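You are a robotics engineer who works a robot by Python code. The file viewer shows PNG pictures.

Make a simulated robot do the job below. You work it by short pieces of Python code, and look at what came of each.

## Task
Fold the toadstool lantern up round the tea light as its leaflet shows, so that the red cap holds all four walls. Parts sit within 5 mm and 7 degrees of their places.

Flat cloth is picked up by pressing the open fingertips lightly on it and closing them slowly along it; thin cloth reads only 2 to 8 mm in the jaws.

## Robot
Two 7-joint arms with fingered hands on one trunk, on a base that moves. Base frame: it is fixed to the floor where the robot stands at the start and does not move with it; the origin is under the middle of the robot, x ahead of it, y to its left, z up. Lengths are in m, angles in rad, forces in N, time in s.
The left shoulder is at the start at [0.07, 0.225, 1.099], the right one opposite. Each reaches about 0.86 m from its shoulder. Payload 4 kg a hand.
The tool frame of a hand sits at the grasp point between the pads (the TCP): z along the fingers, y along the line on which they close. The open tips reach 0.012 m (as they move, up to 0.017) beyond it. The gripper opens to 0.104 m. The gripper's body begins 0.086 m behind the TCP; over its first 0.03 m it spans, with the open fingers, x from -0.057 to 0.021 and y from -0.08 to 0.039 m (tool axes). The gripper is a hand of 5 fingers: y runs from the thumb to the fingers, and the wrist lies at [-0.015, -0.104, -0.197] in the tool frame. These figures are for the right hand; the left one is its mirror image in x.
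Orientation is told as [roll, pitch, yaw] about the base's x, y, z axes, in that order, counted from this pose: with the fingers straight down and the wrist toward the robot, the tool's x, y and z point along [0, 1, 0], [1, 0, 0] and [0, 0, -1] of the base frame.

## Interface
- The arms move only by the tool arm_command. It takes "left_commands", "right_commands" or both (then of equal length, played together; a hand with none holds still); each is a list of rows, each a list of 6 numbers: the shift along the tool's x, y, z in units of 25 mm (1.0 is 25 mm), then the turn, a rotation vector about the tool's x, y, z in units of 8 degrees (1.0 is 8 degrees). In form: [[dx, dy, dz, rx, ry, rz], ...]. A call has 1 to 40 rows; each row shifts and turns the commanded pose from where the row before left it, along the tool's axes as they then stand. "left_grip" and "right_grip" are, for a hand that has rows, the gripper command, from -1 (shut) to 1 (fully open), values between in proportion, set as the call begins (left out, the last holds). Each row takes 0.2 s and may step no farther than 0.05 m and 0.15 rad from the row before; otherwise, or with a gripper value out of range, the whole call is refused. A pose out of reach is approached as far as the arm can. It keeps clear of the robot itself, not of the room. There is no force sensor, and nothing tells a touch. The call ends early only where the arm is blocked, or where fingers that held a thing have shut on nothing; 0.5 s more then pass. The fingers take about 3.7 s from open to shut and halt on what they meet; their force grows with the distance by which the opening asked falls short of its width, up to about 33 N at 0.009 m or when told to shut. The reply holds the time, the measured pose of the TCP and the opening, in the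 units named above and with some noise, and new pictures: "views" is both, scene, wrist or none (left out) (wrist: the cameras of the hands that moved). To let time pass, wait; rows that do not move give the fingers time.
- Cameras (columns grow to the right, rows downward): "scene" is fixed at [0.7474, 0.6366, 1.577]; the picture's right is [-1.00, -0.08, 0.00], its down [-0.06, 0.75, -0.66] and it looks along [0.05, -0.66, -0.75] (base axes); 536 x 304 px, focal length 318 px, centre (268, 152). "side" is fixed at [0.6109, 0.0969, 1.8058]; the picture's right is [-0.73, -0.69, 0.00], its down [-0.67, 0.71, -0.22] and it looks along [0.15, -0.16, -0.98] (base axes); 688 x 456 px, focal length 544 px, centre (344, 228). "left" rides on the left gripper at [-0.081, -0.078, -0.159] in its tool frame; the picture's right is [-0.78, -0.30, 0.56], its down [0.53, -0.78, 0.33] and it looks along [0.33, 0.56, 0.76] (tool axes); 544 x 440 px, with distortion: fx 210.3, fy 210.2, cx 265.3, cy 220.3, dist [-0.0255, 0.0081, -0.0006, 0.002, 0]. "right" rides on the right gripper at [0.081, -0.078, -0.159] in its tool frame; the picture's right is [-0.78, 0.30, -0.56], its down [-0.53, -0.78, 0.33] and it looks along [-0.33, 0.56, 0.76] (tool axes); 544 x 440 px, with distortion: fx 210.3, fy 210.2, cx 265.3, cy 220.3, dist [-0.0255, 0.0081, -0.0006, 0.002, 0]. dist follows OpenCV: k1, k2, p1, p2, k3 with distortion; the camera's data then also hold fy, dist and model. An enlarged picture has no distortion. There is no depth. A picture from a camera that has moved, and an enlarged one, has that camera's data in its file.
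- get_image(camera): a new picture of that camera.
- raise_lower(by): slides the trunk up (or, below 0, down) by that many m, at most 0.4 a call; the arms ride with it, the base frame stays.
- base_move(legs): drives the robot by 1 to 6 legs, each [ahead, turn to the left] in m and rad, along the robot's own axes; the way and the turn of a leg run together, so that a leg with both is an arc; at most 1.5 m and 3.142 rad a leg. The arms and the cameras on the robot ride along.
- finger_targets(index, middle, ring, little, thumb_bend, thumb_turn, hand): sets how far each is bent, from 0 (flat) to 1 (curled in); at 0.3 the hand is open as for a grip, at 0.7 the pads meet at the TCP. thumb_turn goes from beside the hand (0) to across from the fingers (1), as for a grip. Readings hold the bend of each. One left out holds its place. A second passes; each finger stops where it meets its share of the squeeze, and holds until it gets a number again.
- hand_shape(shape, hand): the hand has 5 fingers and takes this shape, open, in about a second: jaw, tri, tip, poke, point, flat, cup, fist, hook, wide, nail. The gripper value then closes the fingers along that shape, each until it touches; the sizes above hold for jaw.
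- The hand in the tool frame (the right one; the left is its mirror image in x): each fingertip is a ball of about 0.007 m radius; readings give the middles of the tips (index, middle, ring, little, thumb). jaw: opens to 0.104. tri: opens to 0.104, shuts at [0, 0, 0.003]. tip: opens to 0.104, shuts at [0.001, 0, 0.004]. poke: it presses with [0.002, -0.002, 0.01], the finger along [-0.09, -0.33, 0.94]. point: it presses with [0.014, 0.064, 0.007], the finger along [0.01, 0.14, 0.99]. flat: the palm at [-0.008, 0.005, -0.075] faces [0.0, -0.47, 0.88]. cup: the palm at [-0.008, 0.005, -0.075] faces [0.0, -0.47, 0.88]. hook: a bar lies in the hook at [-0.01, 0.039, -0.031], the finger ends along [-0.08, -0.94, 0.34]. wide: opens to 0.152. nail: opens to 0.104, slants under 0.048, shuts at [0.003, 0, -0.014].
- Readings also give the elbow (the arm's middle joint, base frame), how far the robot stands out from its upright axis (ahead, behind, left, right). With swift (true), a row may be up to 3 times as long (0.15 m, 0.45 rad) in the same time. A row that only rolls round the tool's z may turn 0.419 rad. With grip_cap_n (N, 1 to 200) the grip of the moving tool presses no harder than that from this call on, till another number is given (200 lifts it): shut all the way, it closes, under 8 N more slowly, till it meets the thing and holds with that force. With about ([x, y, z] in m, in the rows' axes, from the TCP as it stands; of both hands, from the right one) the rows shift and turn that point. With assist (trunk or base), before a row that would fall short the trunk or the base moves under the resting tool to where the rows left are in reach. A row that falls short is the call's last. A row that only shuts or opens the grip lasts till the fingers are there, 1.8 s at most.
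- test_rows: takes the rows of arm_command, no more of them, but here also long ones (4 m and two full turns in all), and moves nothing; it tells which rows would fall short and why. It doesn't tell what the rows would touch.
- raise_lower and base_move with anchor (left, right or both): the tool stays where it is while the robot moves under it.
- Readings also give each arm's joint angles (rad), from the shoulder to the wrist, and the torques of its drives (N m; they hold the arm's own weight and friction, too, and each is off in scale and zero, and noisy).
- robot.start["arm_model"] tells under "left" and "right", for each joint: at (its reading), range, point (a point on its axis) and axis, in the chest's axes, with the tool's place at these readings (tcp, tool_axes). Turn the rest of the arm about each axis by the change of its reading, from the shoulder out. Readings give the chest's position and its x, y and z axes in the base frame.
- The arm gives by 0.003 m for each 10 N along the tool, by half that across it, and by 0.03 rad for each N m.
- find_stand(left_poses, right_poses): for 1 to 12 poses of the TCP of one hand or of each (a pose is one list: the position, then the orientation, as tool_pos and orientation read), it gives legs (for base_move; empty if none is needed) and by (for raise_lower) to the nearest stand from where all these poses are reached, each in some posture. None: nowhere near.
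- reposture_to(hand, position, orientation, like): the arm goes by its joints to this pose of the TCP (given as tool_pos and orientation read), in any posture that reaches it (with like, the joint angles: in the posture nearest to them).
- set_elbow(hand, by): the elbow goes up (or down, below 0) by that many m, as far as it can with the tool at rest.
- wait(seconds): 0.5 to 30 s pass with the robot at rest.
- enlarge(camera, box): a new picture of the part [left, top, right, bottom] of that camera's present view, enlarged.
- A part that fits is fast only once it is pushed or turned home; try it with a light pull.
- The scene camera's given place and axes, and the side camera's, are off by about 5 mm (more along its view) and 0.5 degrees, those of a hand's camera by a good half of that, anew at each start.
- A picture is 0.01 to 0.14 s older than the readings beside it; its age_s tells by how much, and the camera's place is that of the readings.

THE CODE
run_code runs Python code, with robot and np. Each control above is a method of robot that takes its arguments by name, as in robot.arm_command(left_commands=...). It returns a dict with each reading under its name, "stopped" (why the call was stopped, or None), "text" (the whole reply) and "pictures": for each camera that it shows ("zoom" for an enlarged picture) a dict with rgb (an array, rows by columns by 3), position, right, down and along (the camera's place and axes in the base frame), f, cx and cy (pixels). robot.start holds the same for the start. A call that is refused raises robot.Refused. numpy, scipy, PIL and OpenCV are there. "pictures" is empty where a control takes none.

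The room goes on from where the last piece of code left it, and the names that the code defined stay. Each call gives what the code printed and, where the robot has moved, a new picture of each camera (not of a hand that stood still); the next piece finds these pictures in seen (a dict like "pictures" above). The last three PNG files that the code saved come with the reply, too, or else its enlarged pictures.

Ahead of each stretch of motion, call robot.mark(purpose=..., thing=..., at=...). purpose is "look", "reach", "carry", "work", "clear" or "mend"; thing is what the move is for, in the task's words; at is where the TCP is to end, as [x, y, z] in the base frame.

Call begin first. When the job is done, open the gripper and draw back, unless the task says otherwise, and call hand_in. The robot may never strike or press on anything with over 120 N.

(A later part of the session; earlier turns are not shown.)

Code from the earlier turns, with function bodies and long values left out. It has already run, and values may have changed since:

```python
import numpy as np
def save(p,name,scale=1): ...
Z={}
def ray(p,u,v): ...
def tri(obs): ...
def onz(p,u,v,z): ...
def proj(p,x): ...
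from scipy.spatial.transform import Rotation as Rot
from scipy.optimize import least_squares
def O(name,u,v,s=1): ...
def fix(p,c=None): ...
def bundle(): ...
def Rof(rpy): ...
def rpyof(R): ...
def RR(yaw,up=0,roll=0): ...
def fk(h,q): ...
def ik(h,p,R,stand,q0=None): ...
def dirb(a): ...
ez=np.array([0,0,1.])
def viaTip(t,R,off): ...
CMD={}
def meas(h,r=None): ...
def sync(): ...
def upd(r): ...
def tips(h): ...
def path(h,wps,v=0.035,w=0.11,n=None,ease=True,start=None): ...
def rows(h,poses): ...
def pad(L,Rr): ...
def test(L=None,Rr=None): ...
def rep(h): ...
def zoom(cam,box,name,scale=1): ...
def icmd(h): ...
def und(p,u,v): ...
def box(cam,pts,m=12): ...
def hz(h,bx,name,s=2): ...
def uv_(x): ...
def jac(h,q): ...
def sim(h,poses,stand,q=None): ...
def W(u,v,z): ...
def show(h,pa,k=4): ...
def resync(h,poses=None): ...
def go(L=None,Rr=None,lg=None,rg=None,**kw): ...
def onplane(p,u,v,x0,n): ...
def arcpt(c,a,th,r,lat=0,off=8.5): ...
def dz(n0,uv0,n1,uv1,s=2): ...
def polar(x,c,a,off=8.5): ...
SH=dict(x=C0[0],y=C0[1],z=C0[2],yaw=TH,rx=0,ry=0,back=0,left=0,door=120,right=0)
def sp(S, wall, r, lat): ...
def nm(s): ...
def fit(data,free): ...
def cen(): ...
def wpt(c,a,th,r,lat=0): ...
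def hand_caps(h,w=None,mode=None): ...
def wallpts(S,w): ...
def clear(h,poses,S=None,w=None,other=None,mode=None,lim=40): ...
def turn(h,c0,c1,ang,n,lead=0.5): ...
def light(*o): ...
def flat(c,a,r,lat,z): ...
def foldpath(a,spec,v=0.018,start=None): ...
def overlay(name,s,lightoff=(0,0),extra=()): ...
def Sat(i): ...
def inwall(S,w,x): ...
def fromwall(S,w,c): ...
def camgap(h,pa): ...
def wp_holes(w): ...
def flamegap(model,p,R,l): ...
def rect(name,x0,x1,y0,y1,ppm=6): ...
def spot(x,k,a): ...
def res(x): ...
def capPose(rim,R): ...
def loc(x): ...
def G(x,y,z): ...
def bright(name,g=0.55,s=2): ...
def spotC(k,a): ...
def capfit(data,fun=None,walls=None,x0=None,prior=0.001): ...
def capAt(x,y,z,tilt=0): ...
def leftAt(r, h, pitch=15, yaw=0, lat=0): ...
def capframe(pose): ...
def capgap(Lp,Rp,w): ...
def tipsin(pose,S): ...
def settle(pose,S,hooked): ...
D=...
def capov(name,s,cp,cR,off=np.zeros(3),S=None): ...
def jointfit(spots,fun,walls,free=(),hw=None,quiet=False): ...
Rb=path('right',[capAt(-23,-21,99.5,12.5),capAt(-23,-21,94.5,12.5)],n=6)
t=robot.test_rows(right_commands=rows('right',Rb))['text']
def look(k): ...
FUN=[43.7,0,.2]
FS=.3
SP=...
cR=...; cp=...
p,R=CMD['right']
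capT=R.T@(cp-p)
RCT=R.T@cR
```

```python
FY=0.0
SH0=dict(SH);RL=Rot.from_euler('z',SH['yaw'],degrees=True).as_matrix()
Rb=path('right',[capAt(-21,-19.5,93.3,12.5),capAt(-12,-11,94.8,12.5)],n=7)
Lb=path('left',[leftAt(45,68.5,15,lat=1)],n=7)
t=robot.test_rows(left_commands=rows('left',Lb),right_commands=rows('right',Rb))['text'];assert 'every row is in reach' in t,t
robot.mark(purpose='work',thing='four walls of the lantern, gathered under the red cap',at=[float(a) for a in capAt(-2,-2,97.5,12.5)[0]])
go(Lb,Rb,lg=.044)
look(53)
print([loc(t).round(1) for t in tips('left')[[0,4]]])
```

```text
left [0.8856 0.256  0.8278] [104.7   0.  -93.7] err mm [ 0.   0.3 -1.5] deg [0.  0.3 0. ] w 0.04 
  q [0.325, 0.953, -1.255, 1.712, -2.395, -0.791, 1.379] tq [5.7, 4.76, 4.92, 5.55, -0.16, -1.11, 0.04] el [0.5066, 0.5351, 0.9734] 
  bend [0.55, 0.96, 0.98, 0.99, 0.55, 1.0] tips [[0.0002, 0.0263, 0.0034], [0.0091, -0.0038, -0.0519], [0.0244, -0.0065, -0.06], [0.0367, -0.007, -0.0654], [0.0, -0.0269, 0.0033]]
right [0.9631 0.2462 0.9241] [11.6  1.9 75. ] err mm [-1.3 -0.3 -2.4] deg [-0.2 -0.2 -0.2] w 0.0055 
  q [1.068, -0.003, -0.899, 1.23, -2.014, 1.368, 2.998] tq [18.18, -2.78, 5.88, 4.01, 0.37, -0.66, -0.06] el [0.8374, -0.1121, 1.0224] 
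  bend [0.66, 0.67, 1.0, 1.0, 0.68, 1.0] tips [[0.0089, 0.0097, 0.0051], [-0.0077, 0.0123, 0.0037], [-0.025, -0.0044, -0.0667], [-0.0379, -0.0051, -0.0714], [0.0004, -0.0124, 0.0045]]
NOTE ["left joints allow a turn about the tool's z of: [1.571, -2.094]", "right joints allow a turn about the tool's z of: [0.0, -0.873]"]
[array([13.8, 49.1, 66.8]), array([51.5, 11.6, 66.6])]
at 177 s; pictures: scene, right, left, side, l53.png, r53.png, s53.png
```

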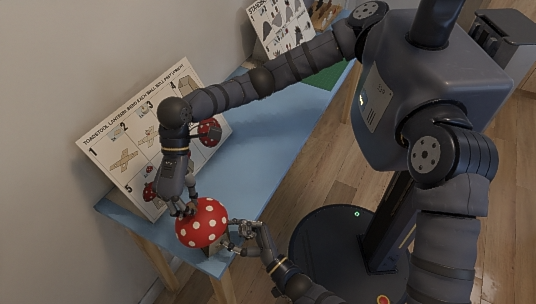

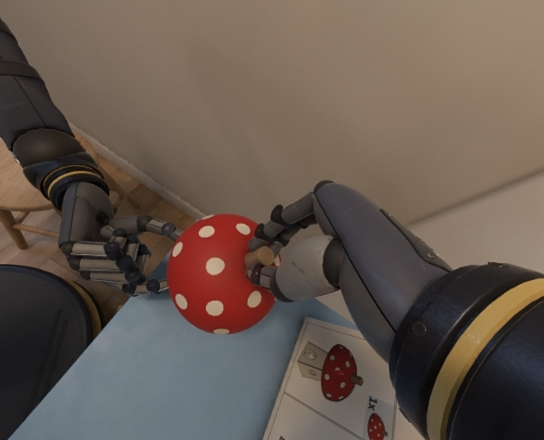

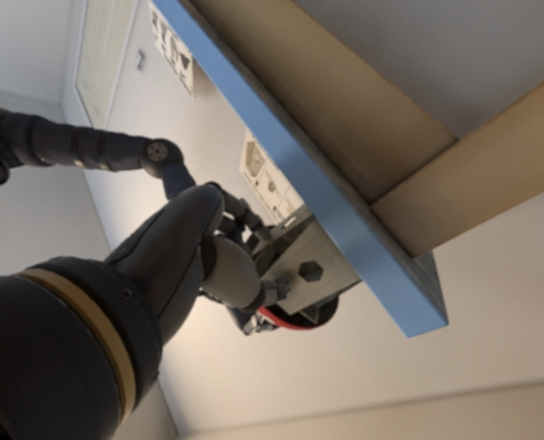

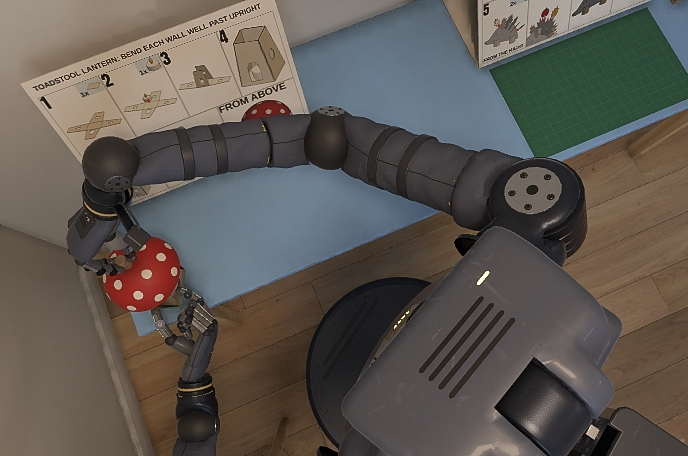

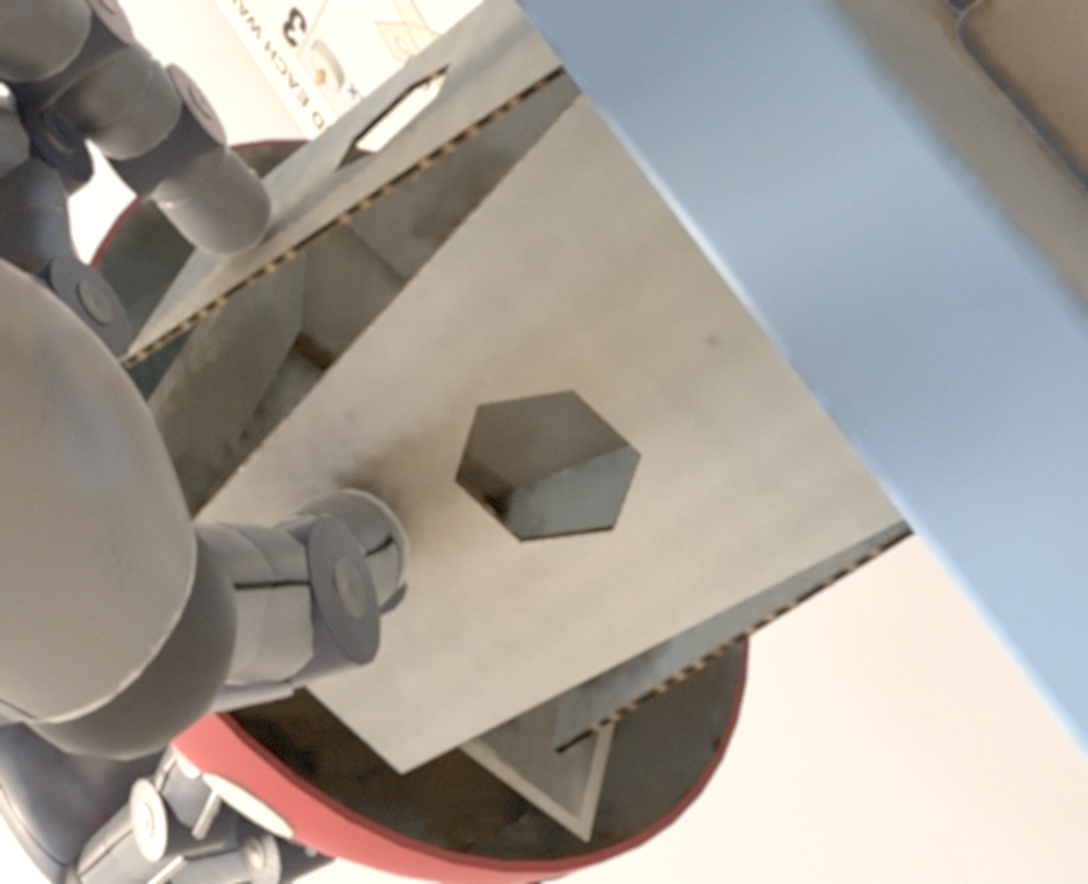

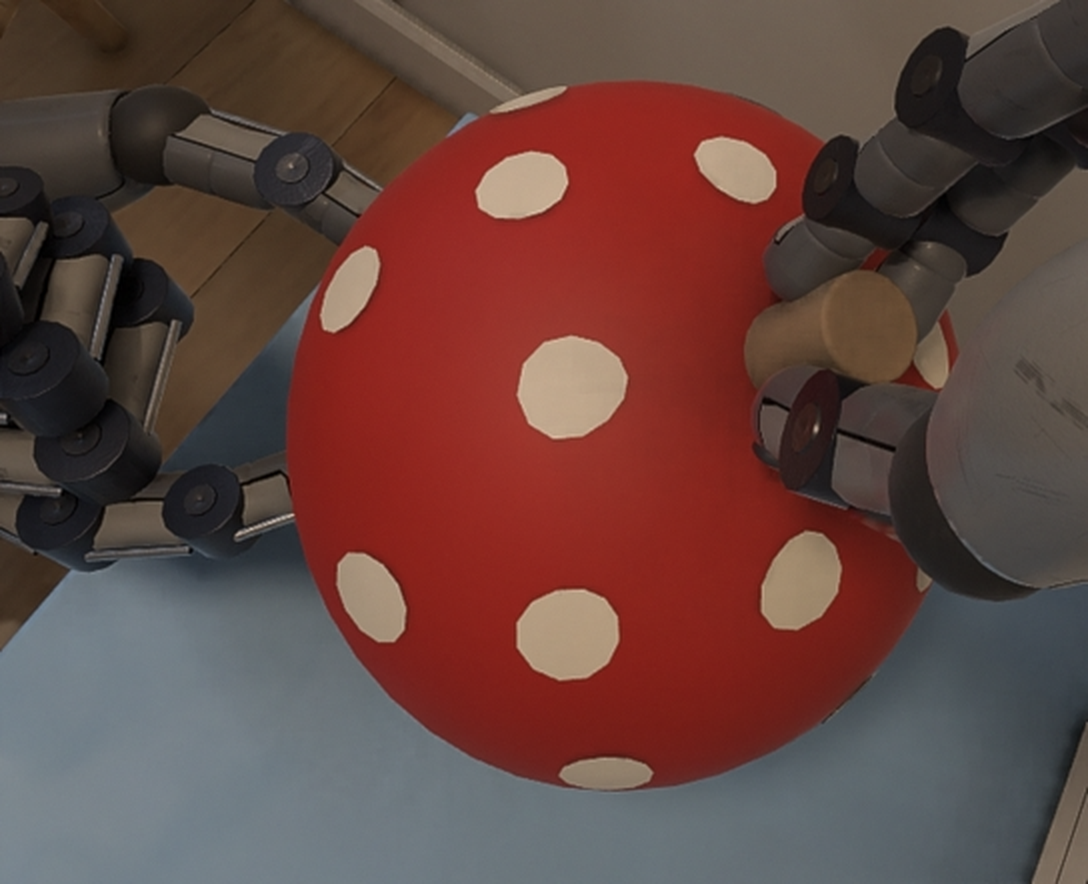

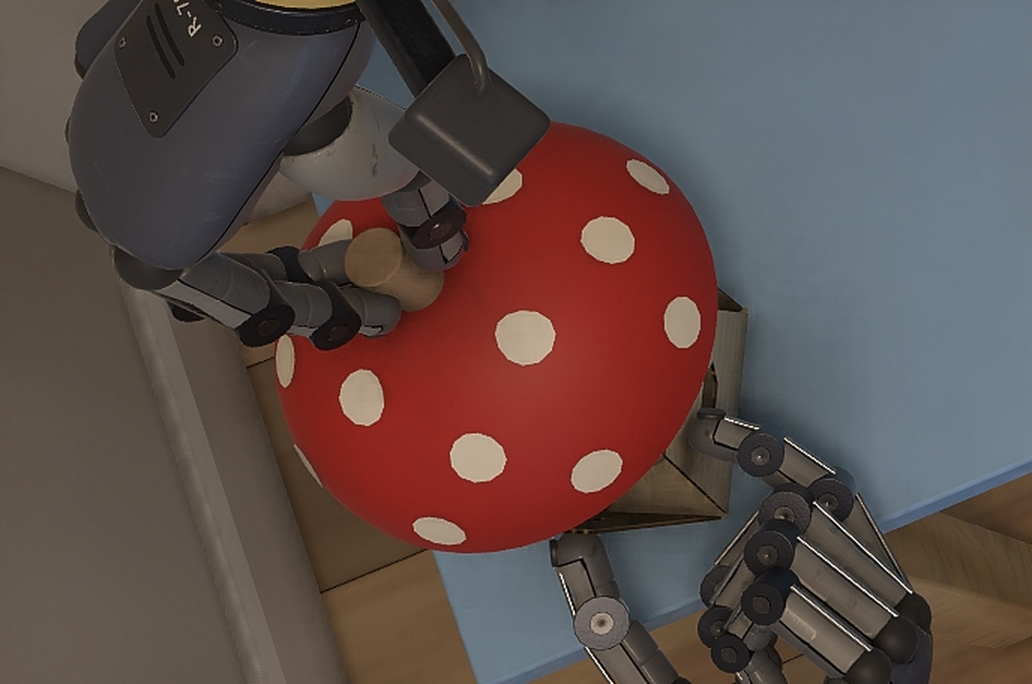

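```python
Rb=path('right',[capAt(-2,-2,96.5,12.5)],n=5)
Lb=path('left',[leftAt(39.5,68.5,15,lat=-.5)],n=5)
t=robot.test_rows(left_commands=rows('left',Lb),right_commands=rows('right',Rb))['text'];assert 'every row is in reach' in t,t
go(Lb,Rb,lg=.034)
look(54)
print([loc(t).round(1) for t in tips('left')[[0,4]]])
```

```text
left [0.8913 0.256  0.8295] [104.7  -0.1 -93.7] err mm [0.3 2.2 0.2] deg [-0.   0.3  0.1] w 0.0293 
  q [0.337, 0.944, -1.253, 1.707, -2.393, -0.778, 1.386] tq [6.41, 4.25, 4.94, 4.85, -0.17, -1.1, 0.03] el [0.5108, 0.5339, 0.9747] 
  bend [0.59, 0.97, 0.98, 0.99, 0.59, 1.0] tips [[-0.0017, 0.0214, 0.0036], [0.0075, -0.0039, -0.0528], [0.0251, -0.0063, -0.0607], [0.0357, -0.0079, -0.0663], [0.0004, -0.0231, 0.003]]
right [0.9499 0.2486 0.9264] [11.7  1.9 75. ] err mm [-1.2  0.6 -1.8] deg [-0.2 -0.1 -0.2] w 0.0055 
  q [1.012, -0.031, -0.836, 1.29, -2.094, 1.426, 3.018] tq [17.82, -3.51, 5.45, 4.56, 0.32, -0.72, -0.06] el [0.8239, -0.1052, 1.0071] 
  bend [0.66, 0.67, 1.0, 1.0, 0.68, 1.0] tips [[0.0089, 0.0097, 0.0051], [-0.0077, 0.0123, 0.0037], [-0.025, -0.0044, -0.0667], [-0.0379, -0.0051, -0.0714], [0.0004, -0.0124, 0.0045]]
NOTE ["left joints allow a turn about the tool's z of: [1.396, -2.094]", "right joints allow a turn about the tool's z of: [0.0, -1.047]"]
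[array([13. , 40.9, 66.7]), array([45.3, 10.3, 68.6])]
at 179 s; pictures: scene, right, left, side, l54.png, r54.png, s54.png
```

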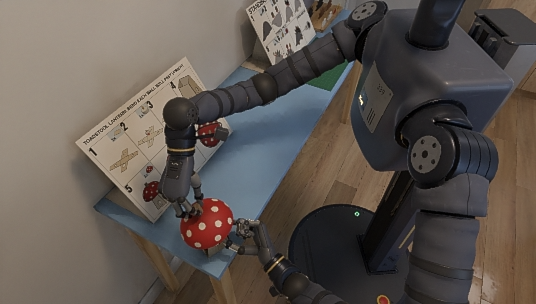

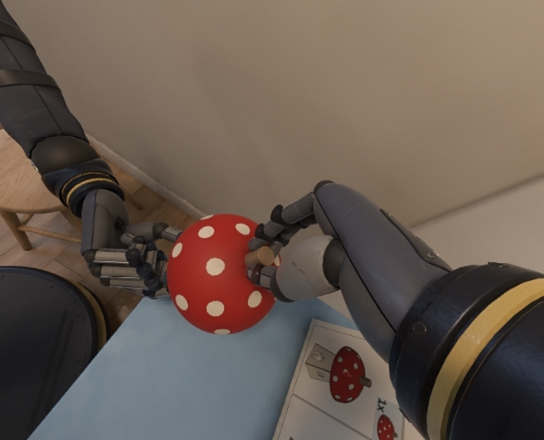

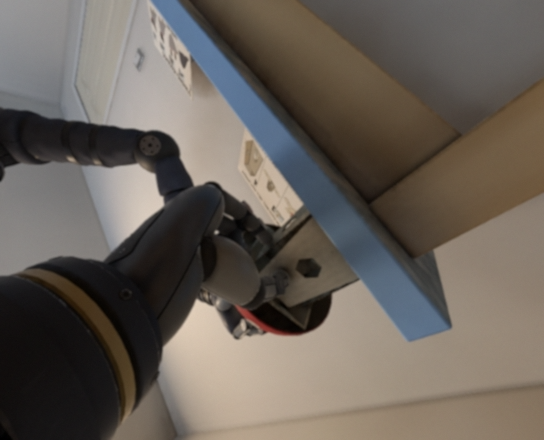

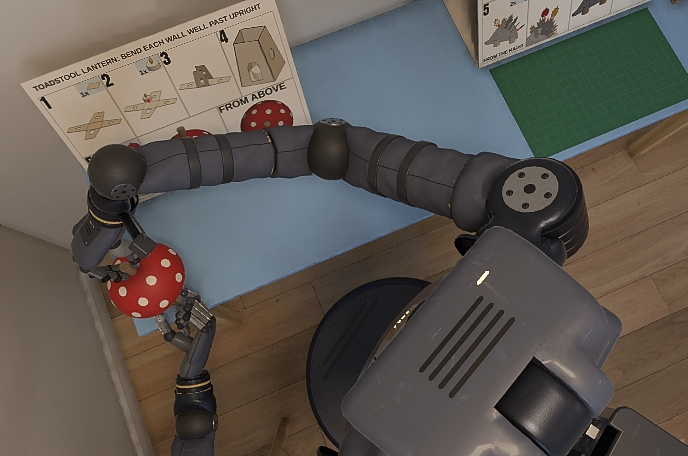

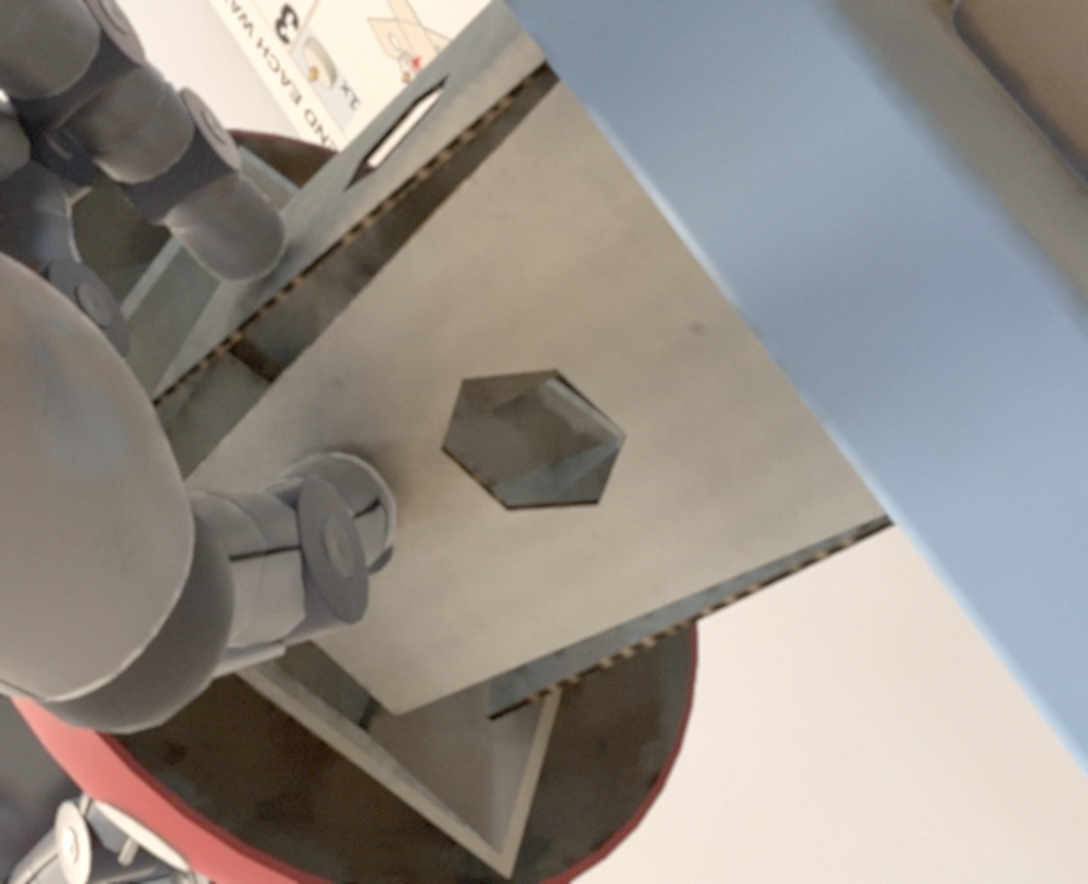

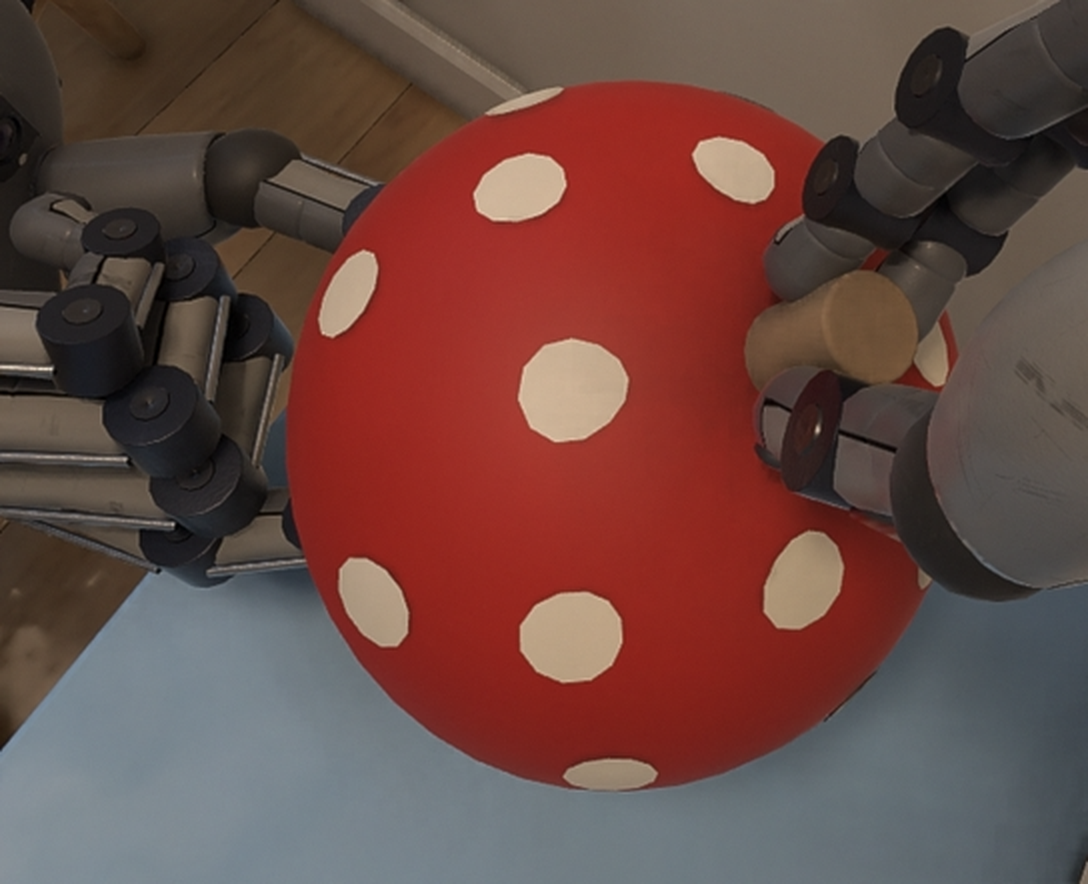

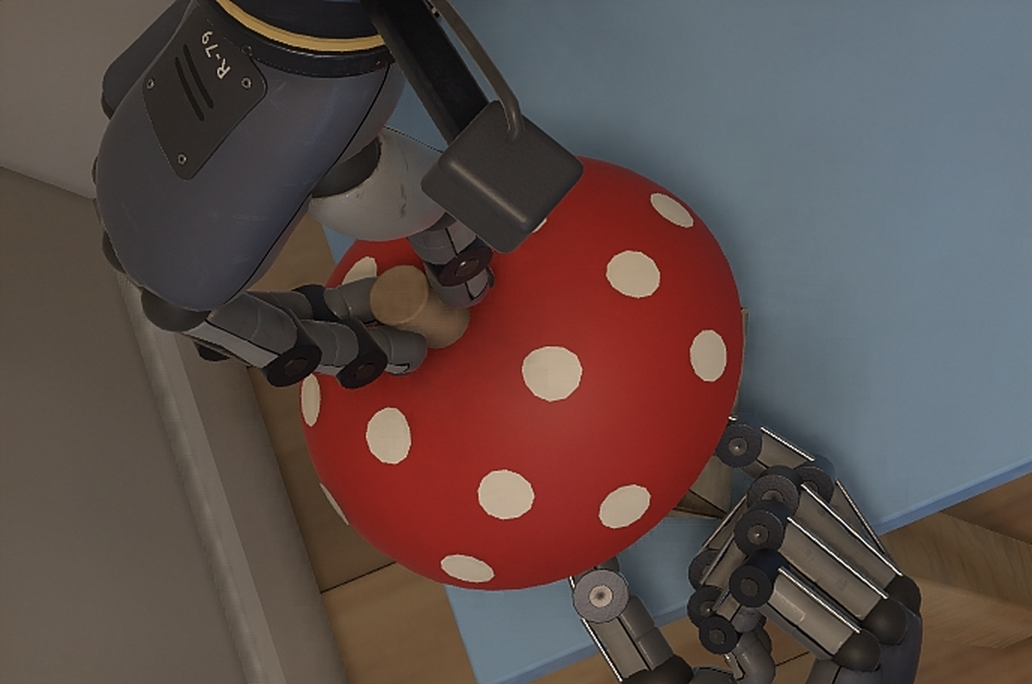

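```python
SP={'r54':[(0,0,573,390),(0,-90,733,170),(0,90,803,580),(1,-45,520,187),(1,45,571,636),(2,-22.5,348,293),(2,22.5,374,602),(2,67.5,610,774),(2,-67.5,524,100)],
's54':[(0,0,552,373),(0,-90,388,435),(1,-45,506,494),(1,45,633,273),(1,-135,310,400),(2,-22.5,624,506),(2,22.5,708,355),(2,67.5,672,209),(2,-67.5,467,568)]}
SH.update(back=88,left=90,right=87,door=87)
cp,cR=jointfit(SP,{'l54':[(315,503,858)]},{'l54':{'backT-':(399,716),'rightT+':(489,717),'leftT-':(153,402)},'s54':{'leftB+':(747,311),'leftB-':(727,517)}},free=['back','left','right'])
p,R=CMD['right'];print(capT,R.T@(cp-p));capT=0.5*capT+0.5*R.T@(cp-p);RCT=R.T@cR
print(tipsin(CMD['right'],SH))
Rb=path('right',[capAt(-1,-1.5,91.5,6),capAt(0,-.5,86,0)],n=8)
print(tipsin(capAt(-1,-1.5,91.5,6),SH),capgap(CMD['left'],CMD['right'],.03),capgap(CMD['left'],Rb[-1],.03))
test(None,Rb)
```

```text
rim [-2.1 -2.  95.1] cmd [-2.  -2.  96.5] rot [ 8.2 -8.5  0.5] funnel [43.9  0.   0.2] offs ['left', 'right', 'side'] [-0.1 -2.1 -1.5  1.  -0.7 -0.9 -0.1 -0.1 -0. ] rms 0.21
centre [-37.4  24.6   0. ] {'yaw': 131.2, 'rx': 0, 'ry': 0, 'back': 89.5, 'left': 91.1, 'door': 87, 'right': 88.2}
[0.0008 0.0016 0.0713] [0.0004 0.0015 0.0726]
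{'back': [(38.0, -9.9), (38.1, -3.4)], 'left': [(35.9, -2.8), (35.0, -9.5)], 'door': [(38.3, 7.6), (38.4, 1.1)], 'right': [(36.9, 0.7), (36.1, 7.4)]}
{'back': [(37.6, -1.0), (37.7, 2.3)], 'left': [(35.7, 2.5), (35.6, -0.9)], 'door': [(39.3, 7.8), (39.4, 4.4)], 'right': [(36.9, 4.4), (36.8, 7.7)]} {'little_c': 14.3, 'ring_c': 24.3} {'middle_c': 16.1, 'indextip': 24.3, 'thumbtip': 15.7, 'index': 22.3, 'ring_ctip': 20.9, 'little_c': 12.2, 'little_ctip': 22.0, 'ring_c': 10.1, 'thumb': 14.2}
every row is in reach
right fingertips at the last pose, as now bent (base frame): [[0.927, 0.262, 0.913], [0.944, 0.26, 0.914], [0.956, 0.24, 0.984], [0.967, 0.236, 0.989], [0.928, 0.238, 0.914]]
at 179 s; pictures: scene, side
```

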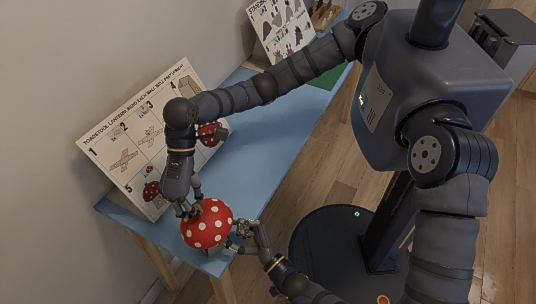

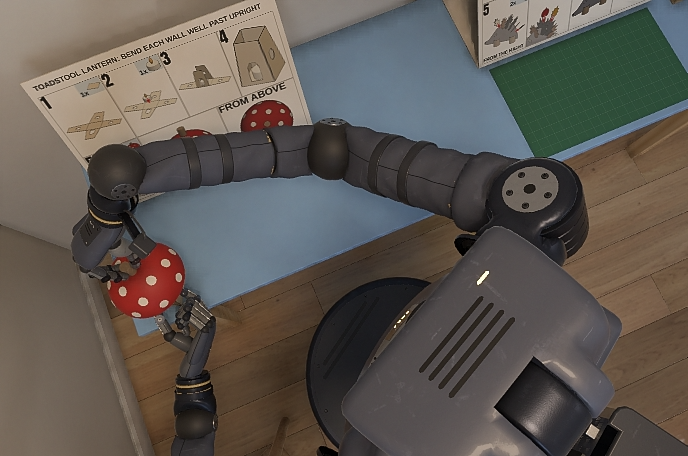

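```python
Rb=path('right',[capAt(-1.5,-1.2,91,6),capAt(-1,0,85.5,0)],n=8)
robot.mark(purpose='carry',thing='red cap',at=[float(a) for a in Rb[-1][0]])
go(None,Rb)
def look(k):
    hz('left',[250,200,370,340],'l%d'%k);bright('l%d'%k,.6)
    zoom('scene',[165,175,255,275],'c%d'%k,2)
    zoom('side',[90,215,200,335],'s%d'%k,1.5)
look(55)
```

```text
right [0.9328 0.2492 0.9183] [ 0.3 -0.2 74.5] err mm [-1.4  0.5 -1.2] deg [-0.1  0.2 -0.1] w 0.0055 
  q [0.866, -0.063, -0.798, 1.504, -2.396, 1.47, 3.016] tq [16.14, -4.29, 4.75, 4.42, 0.08, -0.77, -0.06] el [0.8016, -0.1017, 0.967] 
  bend [0.66, 0.67, 1.0, 1.0, 0.68, 1.0] tips [[0.0089, 0.0097, 0.0051], [-0.0077, 0.0123, 0.0037], [-0.025, -0.0044, -0.0667], [-0.0379, -0.0051, -0.0714], [0.0004, -0.0124, 0.0045]]
NOTE ["right joints allow a turn about the tool's z of: [0.0, -1.396]"]
at 181 s; pictures: scene, right, side, l55.png, c55.png, s55.png
```

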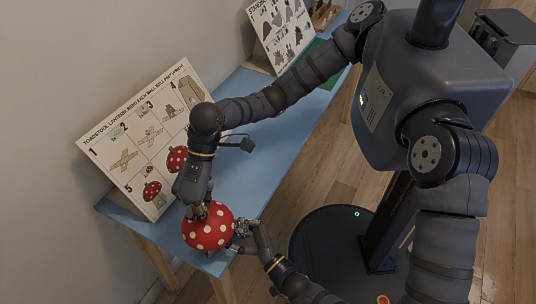

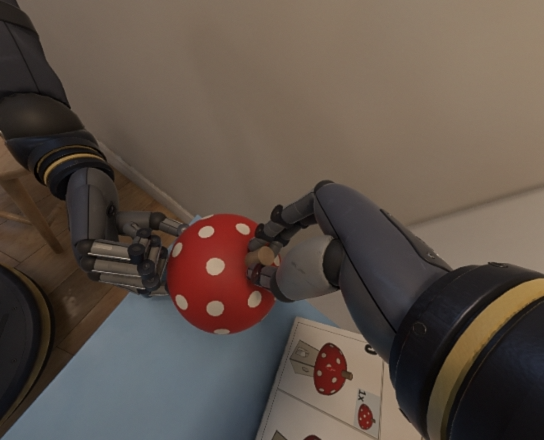

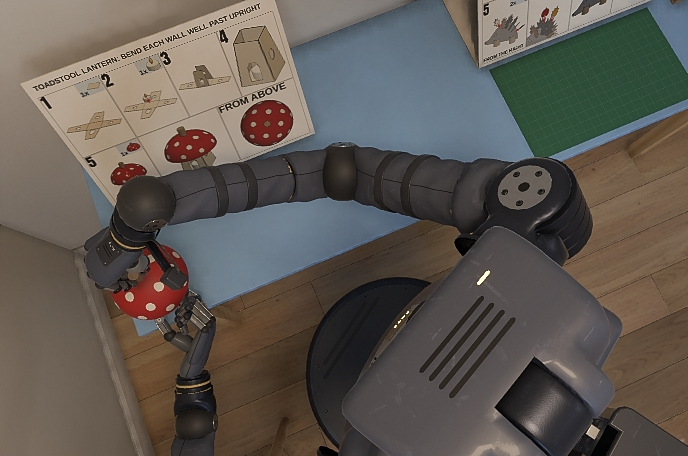

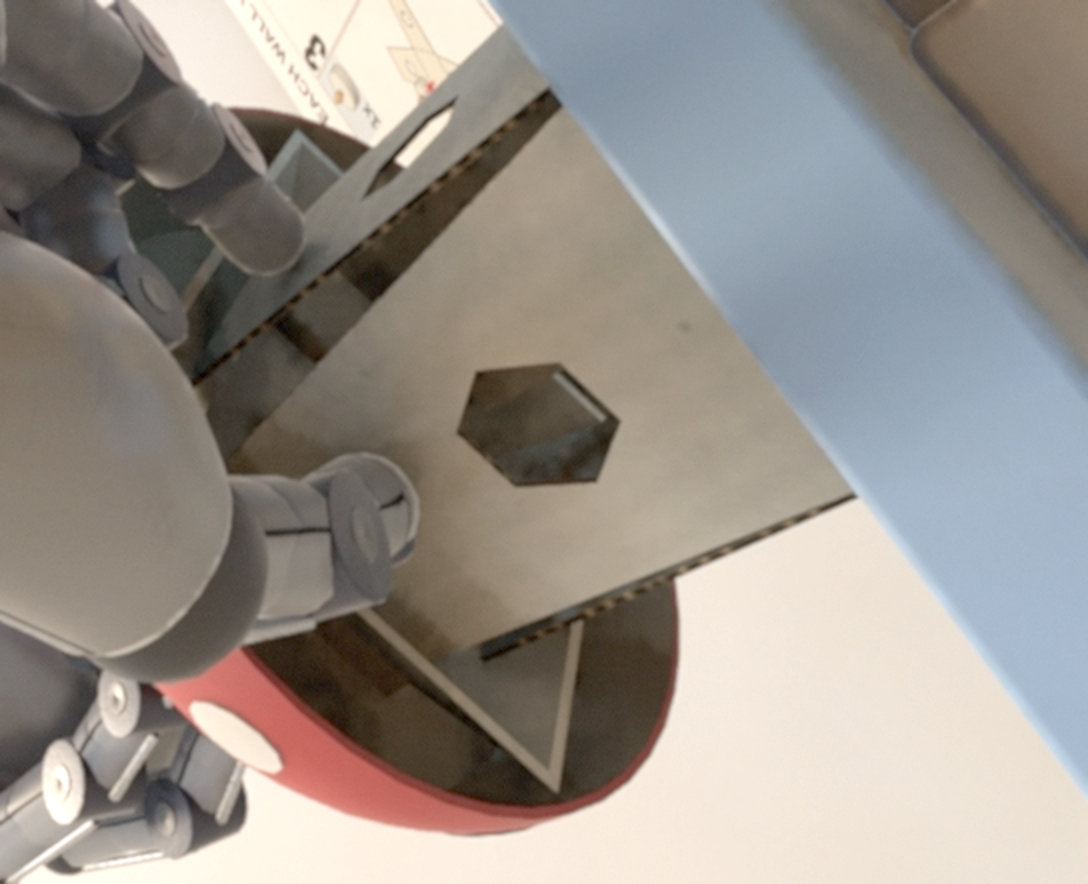

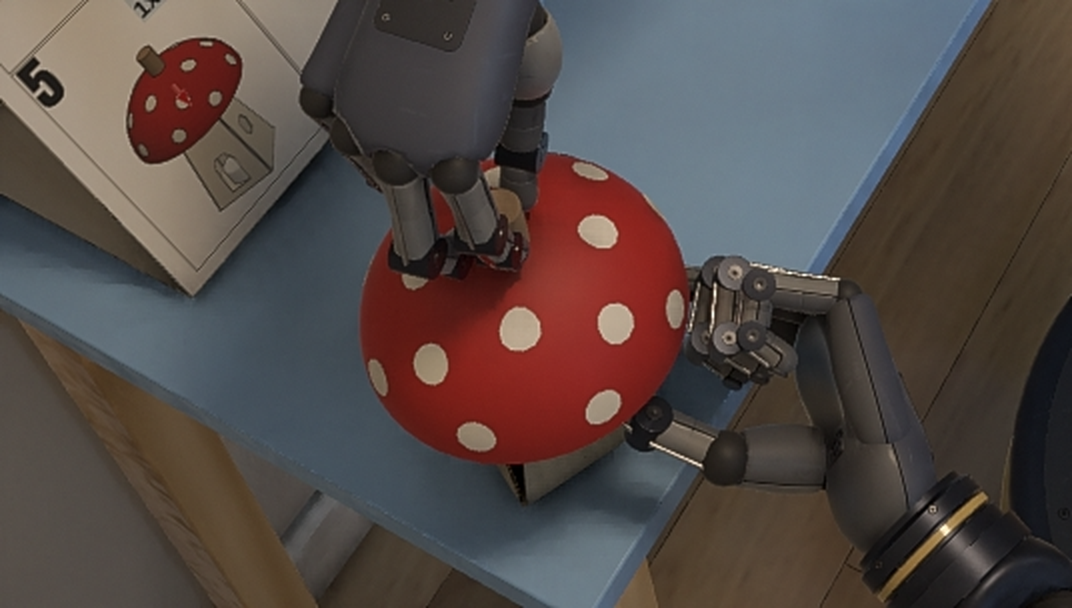

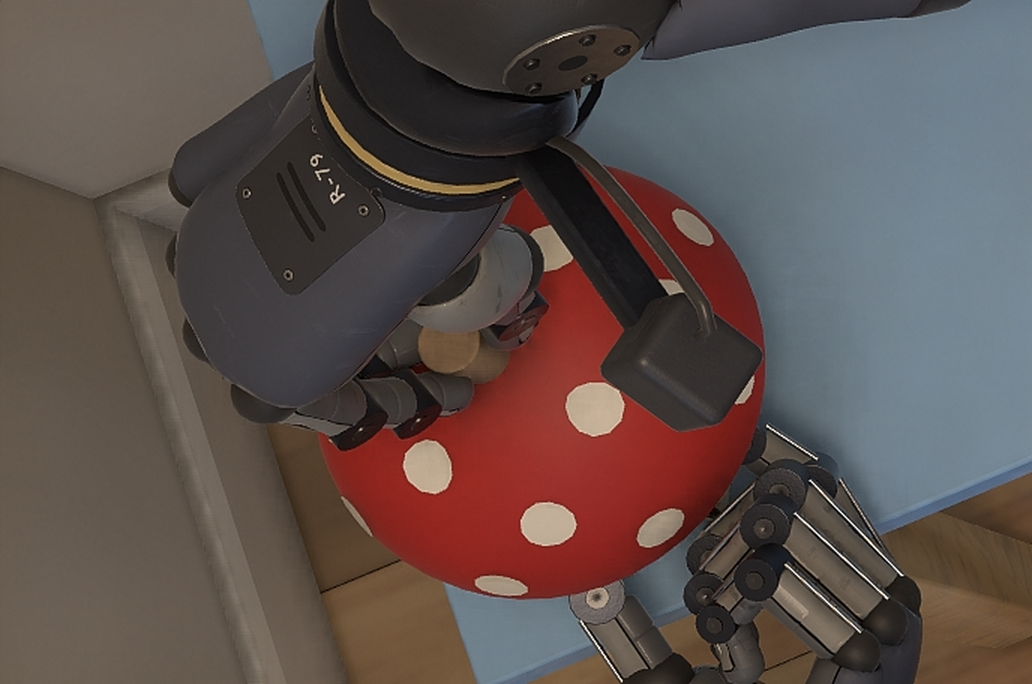

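```python
Lb=path('left',[leftAt(72,68,14),leftAt(120,86,-3)],n=8)
t=robot.test_rows(left_commands=rows('left',Lb))['text'];assert 'every row is in reach' in t,t
for l in Lb: print(capgap(l,CMD['right'],.05))
clear('left',Lb,w=.05,mode='tri',other=[CMD['right']]);show('left',Lb,2)
robot.mark(purpose='clear',thing='back and left walls of the lantern',at=[float(a) for a in Lb[-1][0]])
go(Lb,lg=.055)
bxL=box('left',[G(0,0,0)+dirb(a)*.05 for a in range(0,360,45)]+[G(0,0,z)+dirb(a)*.068 for a in range(0,360,30) for z in(65,100)],3);print(bxL)
def look(k):
    hz('left',bxL,'l%d'%k);bright('l%d'%k,.6)
    zoom('scene',[165,175,255,275],'c%d'%k,2)
    zoom('side',[90,215,200,335],'s%d'%k,1.5)
look(56)
```

```text
{'middle_c': 24.7, 'indextip': 19.9, 'thumbtip': 11.7, 'index': 21.8, 'little_c': 23.6, 'ring_c': 21.8, 'thumb': 18.3}
{'indextip': 18.8, 'thumbtip': 12.5}
{'indextip': 23.3, 'thumbtip': 19.7}
{}
{}
{}
{}
{}
left {'back': (17.3, 'thumbtip', 0), 'left': (16.6, 'indextip', 0), 'other': (81.2, 'middletip', 0)}
   left [ 0.31  0.96 -1.25  1.73 -2.39 -0.79  1.37] [0.502 0.536 0.977]
   left [ 0.25  1.03 -1.25  1.82 -2.35 -0.77  1.33] [0.484 0.546 0.991]
   left [ 0.2   1.13 -1.23  1.97 -2.25 -0.67  1.29] [0.467 0.561 1.016]
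   left [ 0.18  1.21 -1.21  2.09 -2.15 -0.57  1.26] [0.457 0.572 1.039]
   left [ 0.17  1.23 -1.19  2.12 -2.1  -0.53  1.25] [0.455 0.574 1.046]
left [0.8108 0.2575 0.8483] [ 86.9  -0.1 -93.4] err mm [ 0.4 -2.1  0.6] deg [-0.1  0.1  0.4] w 0.0535 
  q [0.169, 1.232, -1.197, 2.128, -2.084, -0.536, 1.225] tq [3.84, 5.9, 4.65, 5.24, -0.4, -1.17, 0.07] el [0.4568, 0.575, 1.0432] 
  bend [0.49, 0.93, 0.95, 0.96, 0.49, 1.0] tips [[0.0, 0.0346, 0.0048], [0.0084, -0.0041, -0.0478], [0.025, -0.0077, -0.0551], [0.0363, -0.0092, -0.0622], [-0.0003, -0.035, 0.0038]]
NOTE ["left joints allow a turn about the tool's z of: [0.175, -2.793]"]
[np.float64(275.43801257679667), np.float64(213.23844371585201), np.float64(400.66070875167185), np.float64(335.9529503286607)]
at 183 s; pictures: scene, left, side, l56.png, c56.png, s56.png
```

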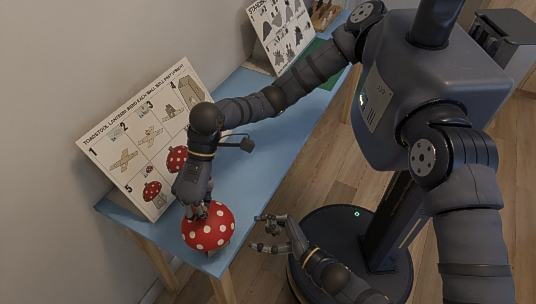

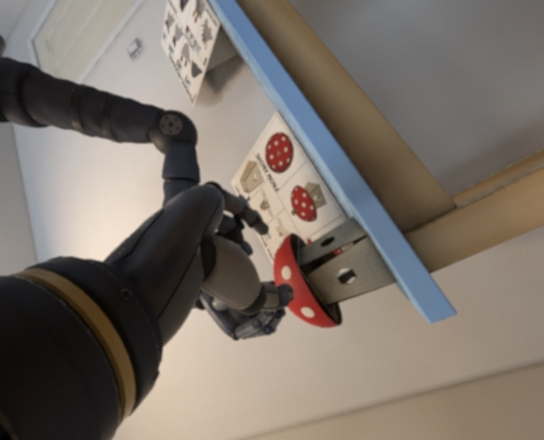

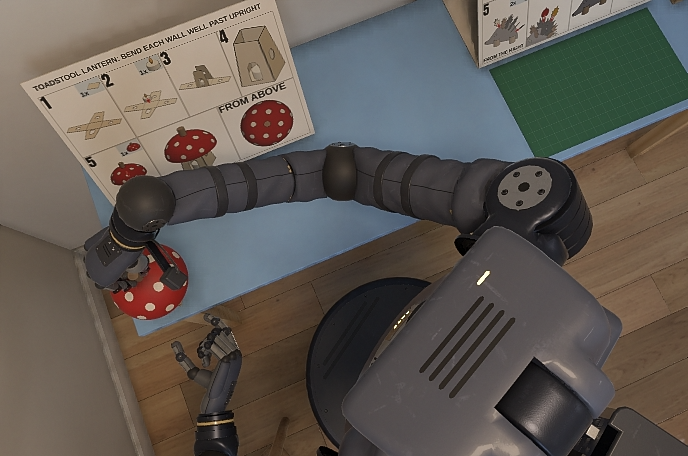

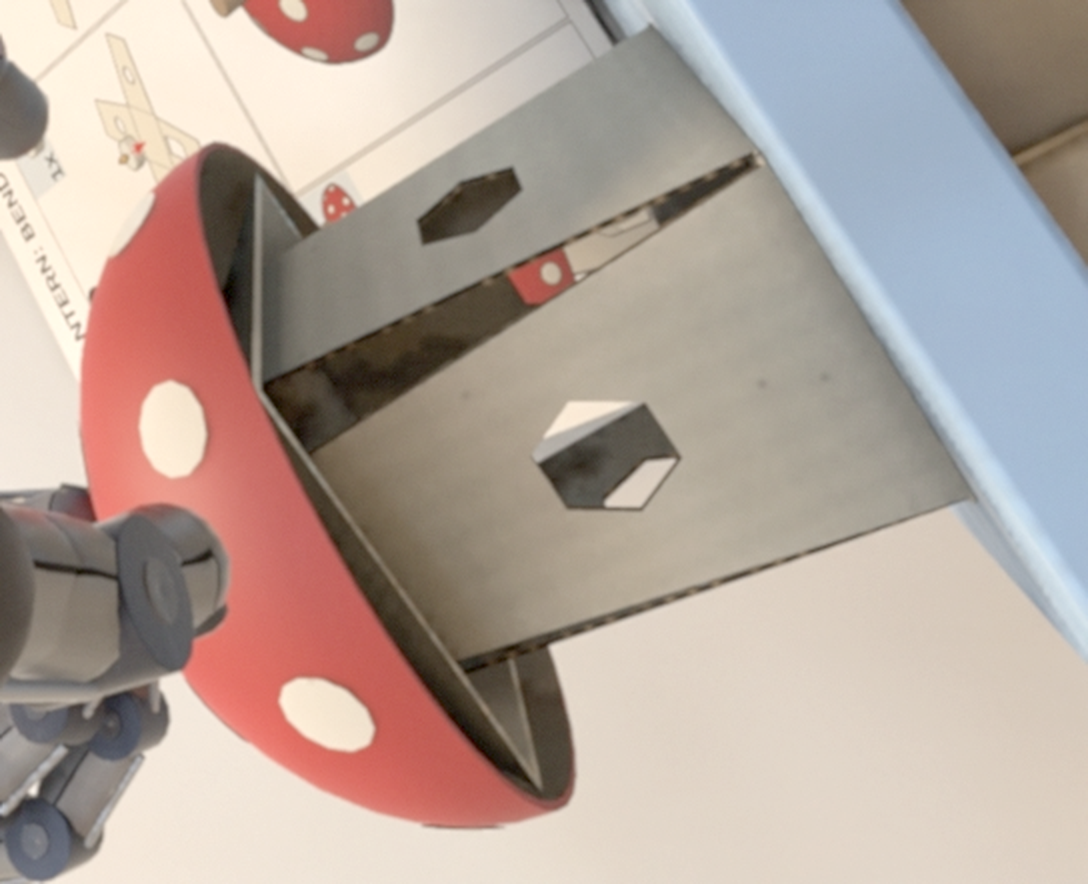

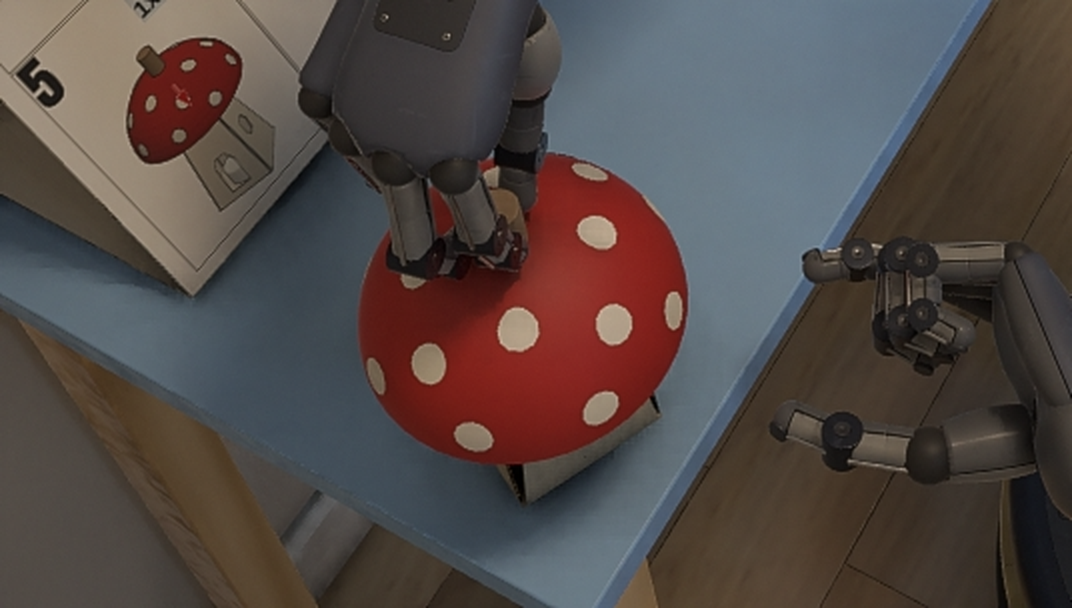

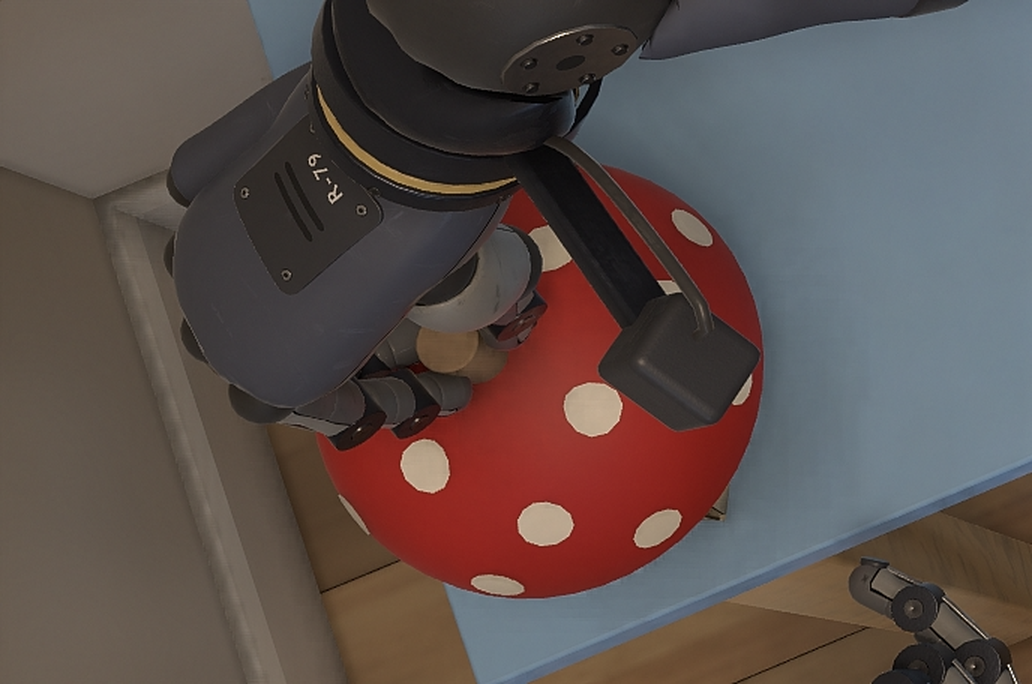

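```python
SP={'l56':[(2,-22.5,173,429),(2,-67.5,327,715)],
'c56':[(0,0,596,232),(0,-90,518,329),(1,-45,614,324),(1,-135,428,363),(1,45,590,171),(2,-22.5,673,310),(2,-67.5,601,408),(2,-112.5,474,436),(2,-157.5,376,376)],
's56':[(0,0,593,409),(0,-90,425,466),(1,-45,545,524),(2,-22.5,657,528),(2,67.5,692,227),(2,-67.5,497,585)]}
SH.update(back=89.5,left=89.5,right=89.5,door=89.5)
cp,cR=jointfit(SP,{'l56':[(315,538,778),(135,260,181),(45,260,390)]},{'l56':{'leftB+':(652,28),'leftB-':(759,157),'backB-':(968,500)},'s56':{'leftB-':(727,517)},'c56':{'backB-':(527,503),'backB+':(661,415)}})
p,R=CMD['right'];print(capT,R.T@(cp-p))
q=fix(Z['l56'])
for dd in(74,80,89.5): print(dd,[(proj(q,sp(dict(SH,door=dd),'door',r,l))*2).round() for r,l in[(8,-11.6),(38,-11.6),(50,0),(8,0),(95,-22.8)]])
capov('l56',2,cp,cR)
```

```text
rim [-1.2 -1.  84.2] cmd [-1.   0.  85.5] rot [ 0.3 -0.2 -0.6] funnel [44.1  0.1  0.2] offs ['left', 'scene', 'side'] [-1.2  0.2 -1.2 -0.3 -0.1 -0.2  0.2 -0.   0.2] rms 0.26
[0.0006 0.0015 0.072 ] [-0.0001  0.0022  0.0733]
74 [array([664., 140.]), array([530., 193.]), array([507., 254.]), array([693., 185.]), array([282., 243.])]
80 [array([664., 142.]), array([529., 202.]), array([505., 267.]), array([693., 187.]), array([274., 266.])]
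89.5 [array([666., 145.]), array([531., 216.]), array([508., 286.]), array([694., 190.]), array([268., 300.])]
at 183 s; pictures: l56_o.png
```

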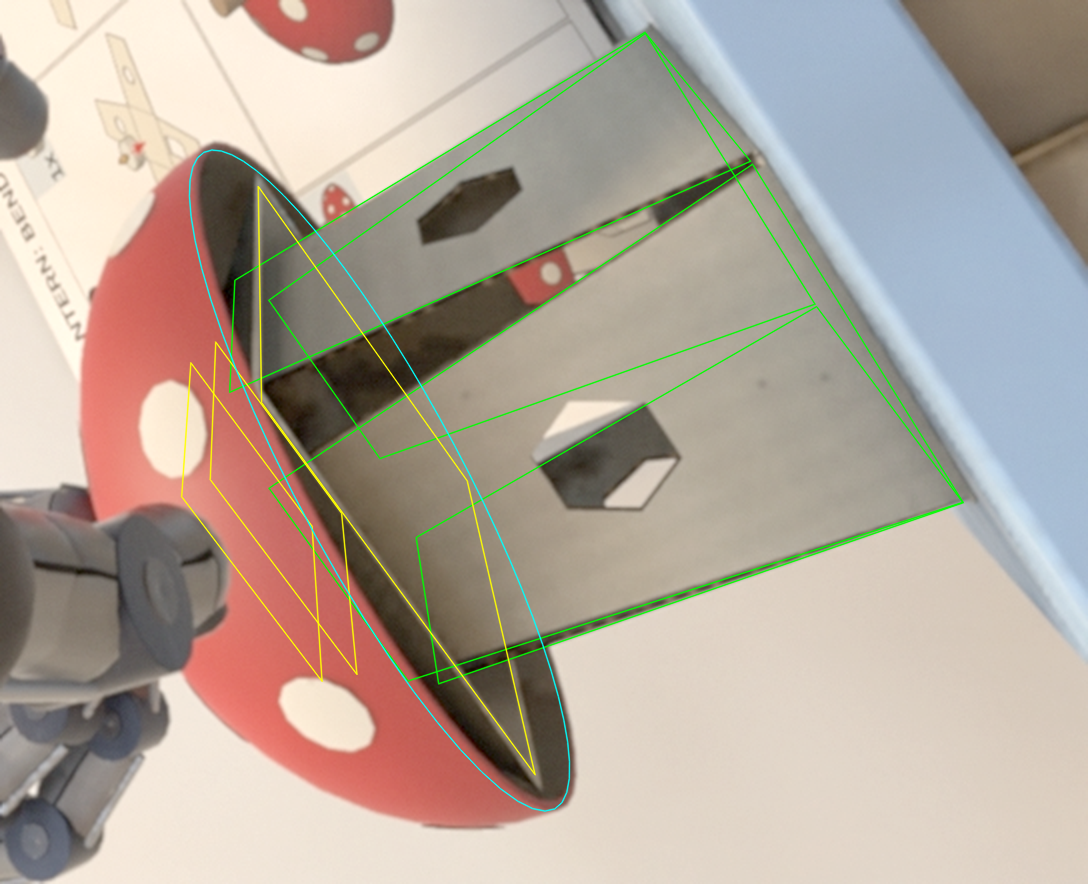

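```python
p,R=CMD['right'];capT=R.T@(cp-p);RCT=R.T@cR
Rb=path('right',[capAt(0,0,80,0),capAt(0,0,69,0)],n=8)
t=robot.test_rows(right_commands=rows('right',Rb))['text'];assert 'every row is in reach' in t,t
robot.mark(purpose='work',thing='red cap',at=[float(a) for a in capAt(0,0,63,0)[0]])
go(None,Rb)
look(57)
```

```text
right [0.9312 0.2482 0.9003] [ 0.1 -0.5 75. ] err mm [-1.  -0.7 -4. ] deg [ 0.   0.2 -0.2] w 0.0058 
  q [0.848, -0.042, -0.829, 1.506, -2.395, 1.429, 3.011] tq [15.52, -3.82, 4.93, 5.23, -0.01, -0.9, 0.0] el [0.7932, -0.1076, 0.9614] 
  bend [0.66, 0.67, 1.0, 1.0, 0.68, 1.0] tips [[0.0089, 0.0097, 0.0051], [-0.0091, 0.0117, 0.005], [-0.025, -0.0044, -0.0667], [-0.0379, -0.0051, -0.0714], [0.0004, -0.0124, 0.0045]]
NOTE ["right joints allow a turn about the tool's z of: [0.175, -1.396]"]
at 185 s; pictures: scene, right, side, l57.png, c57.png, s57.png
```

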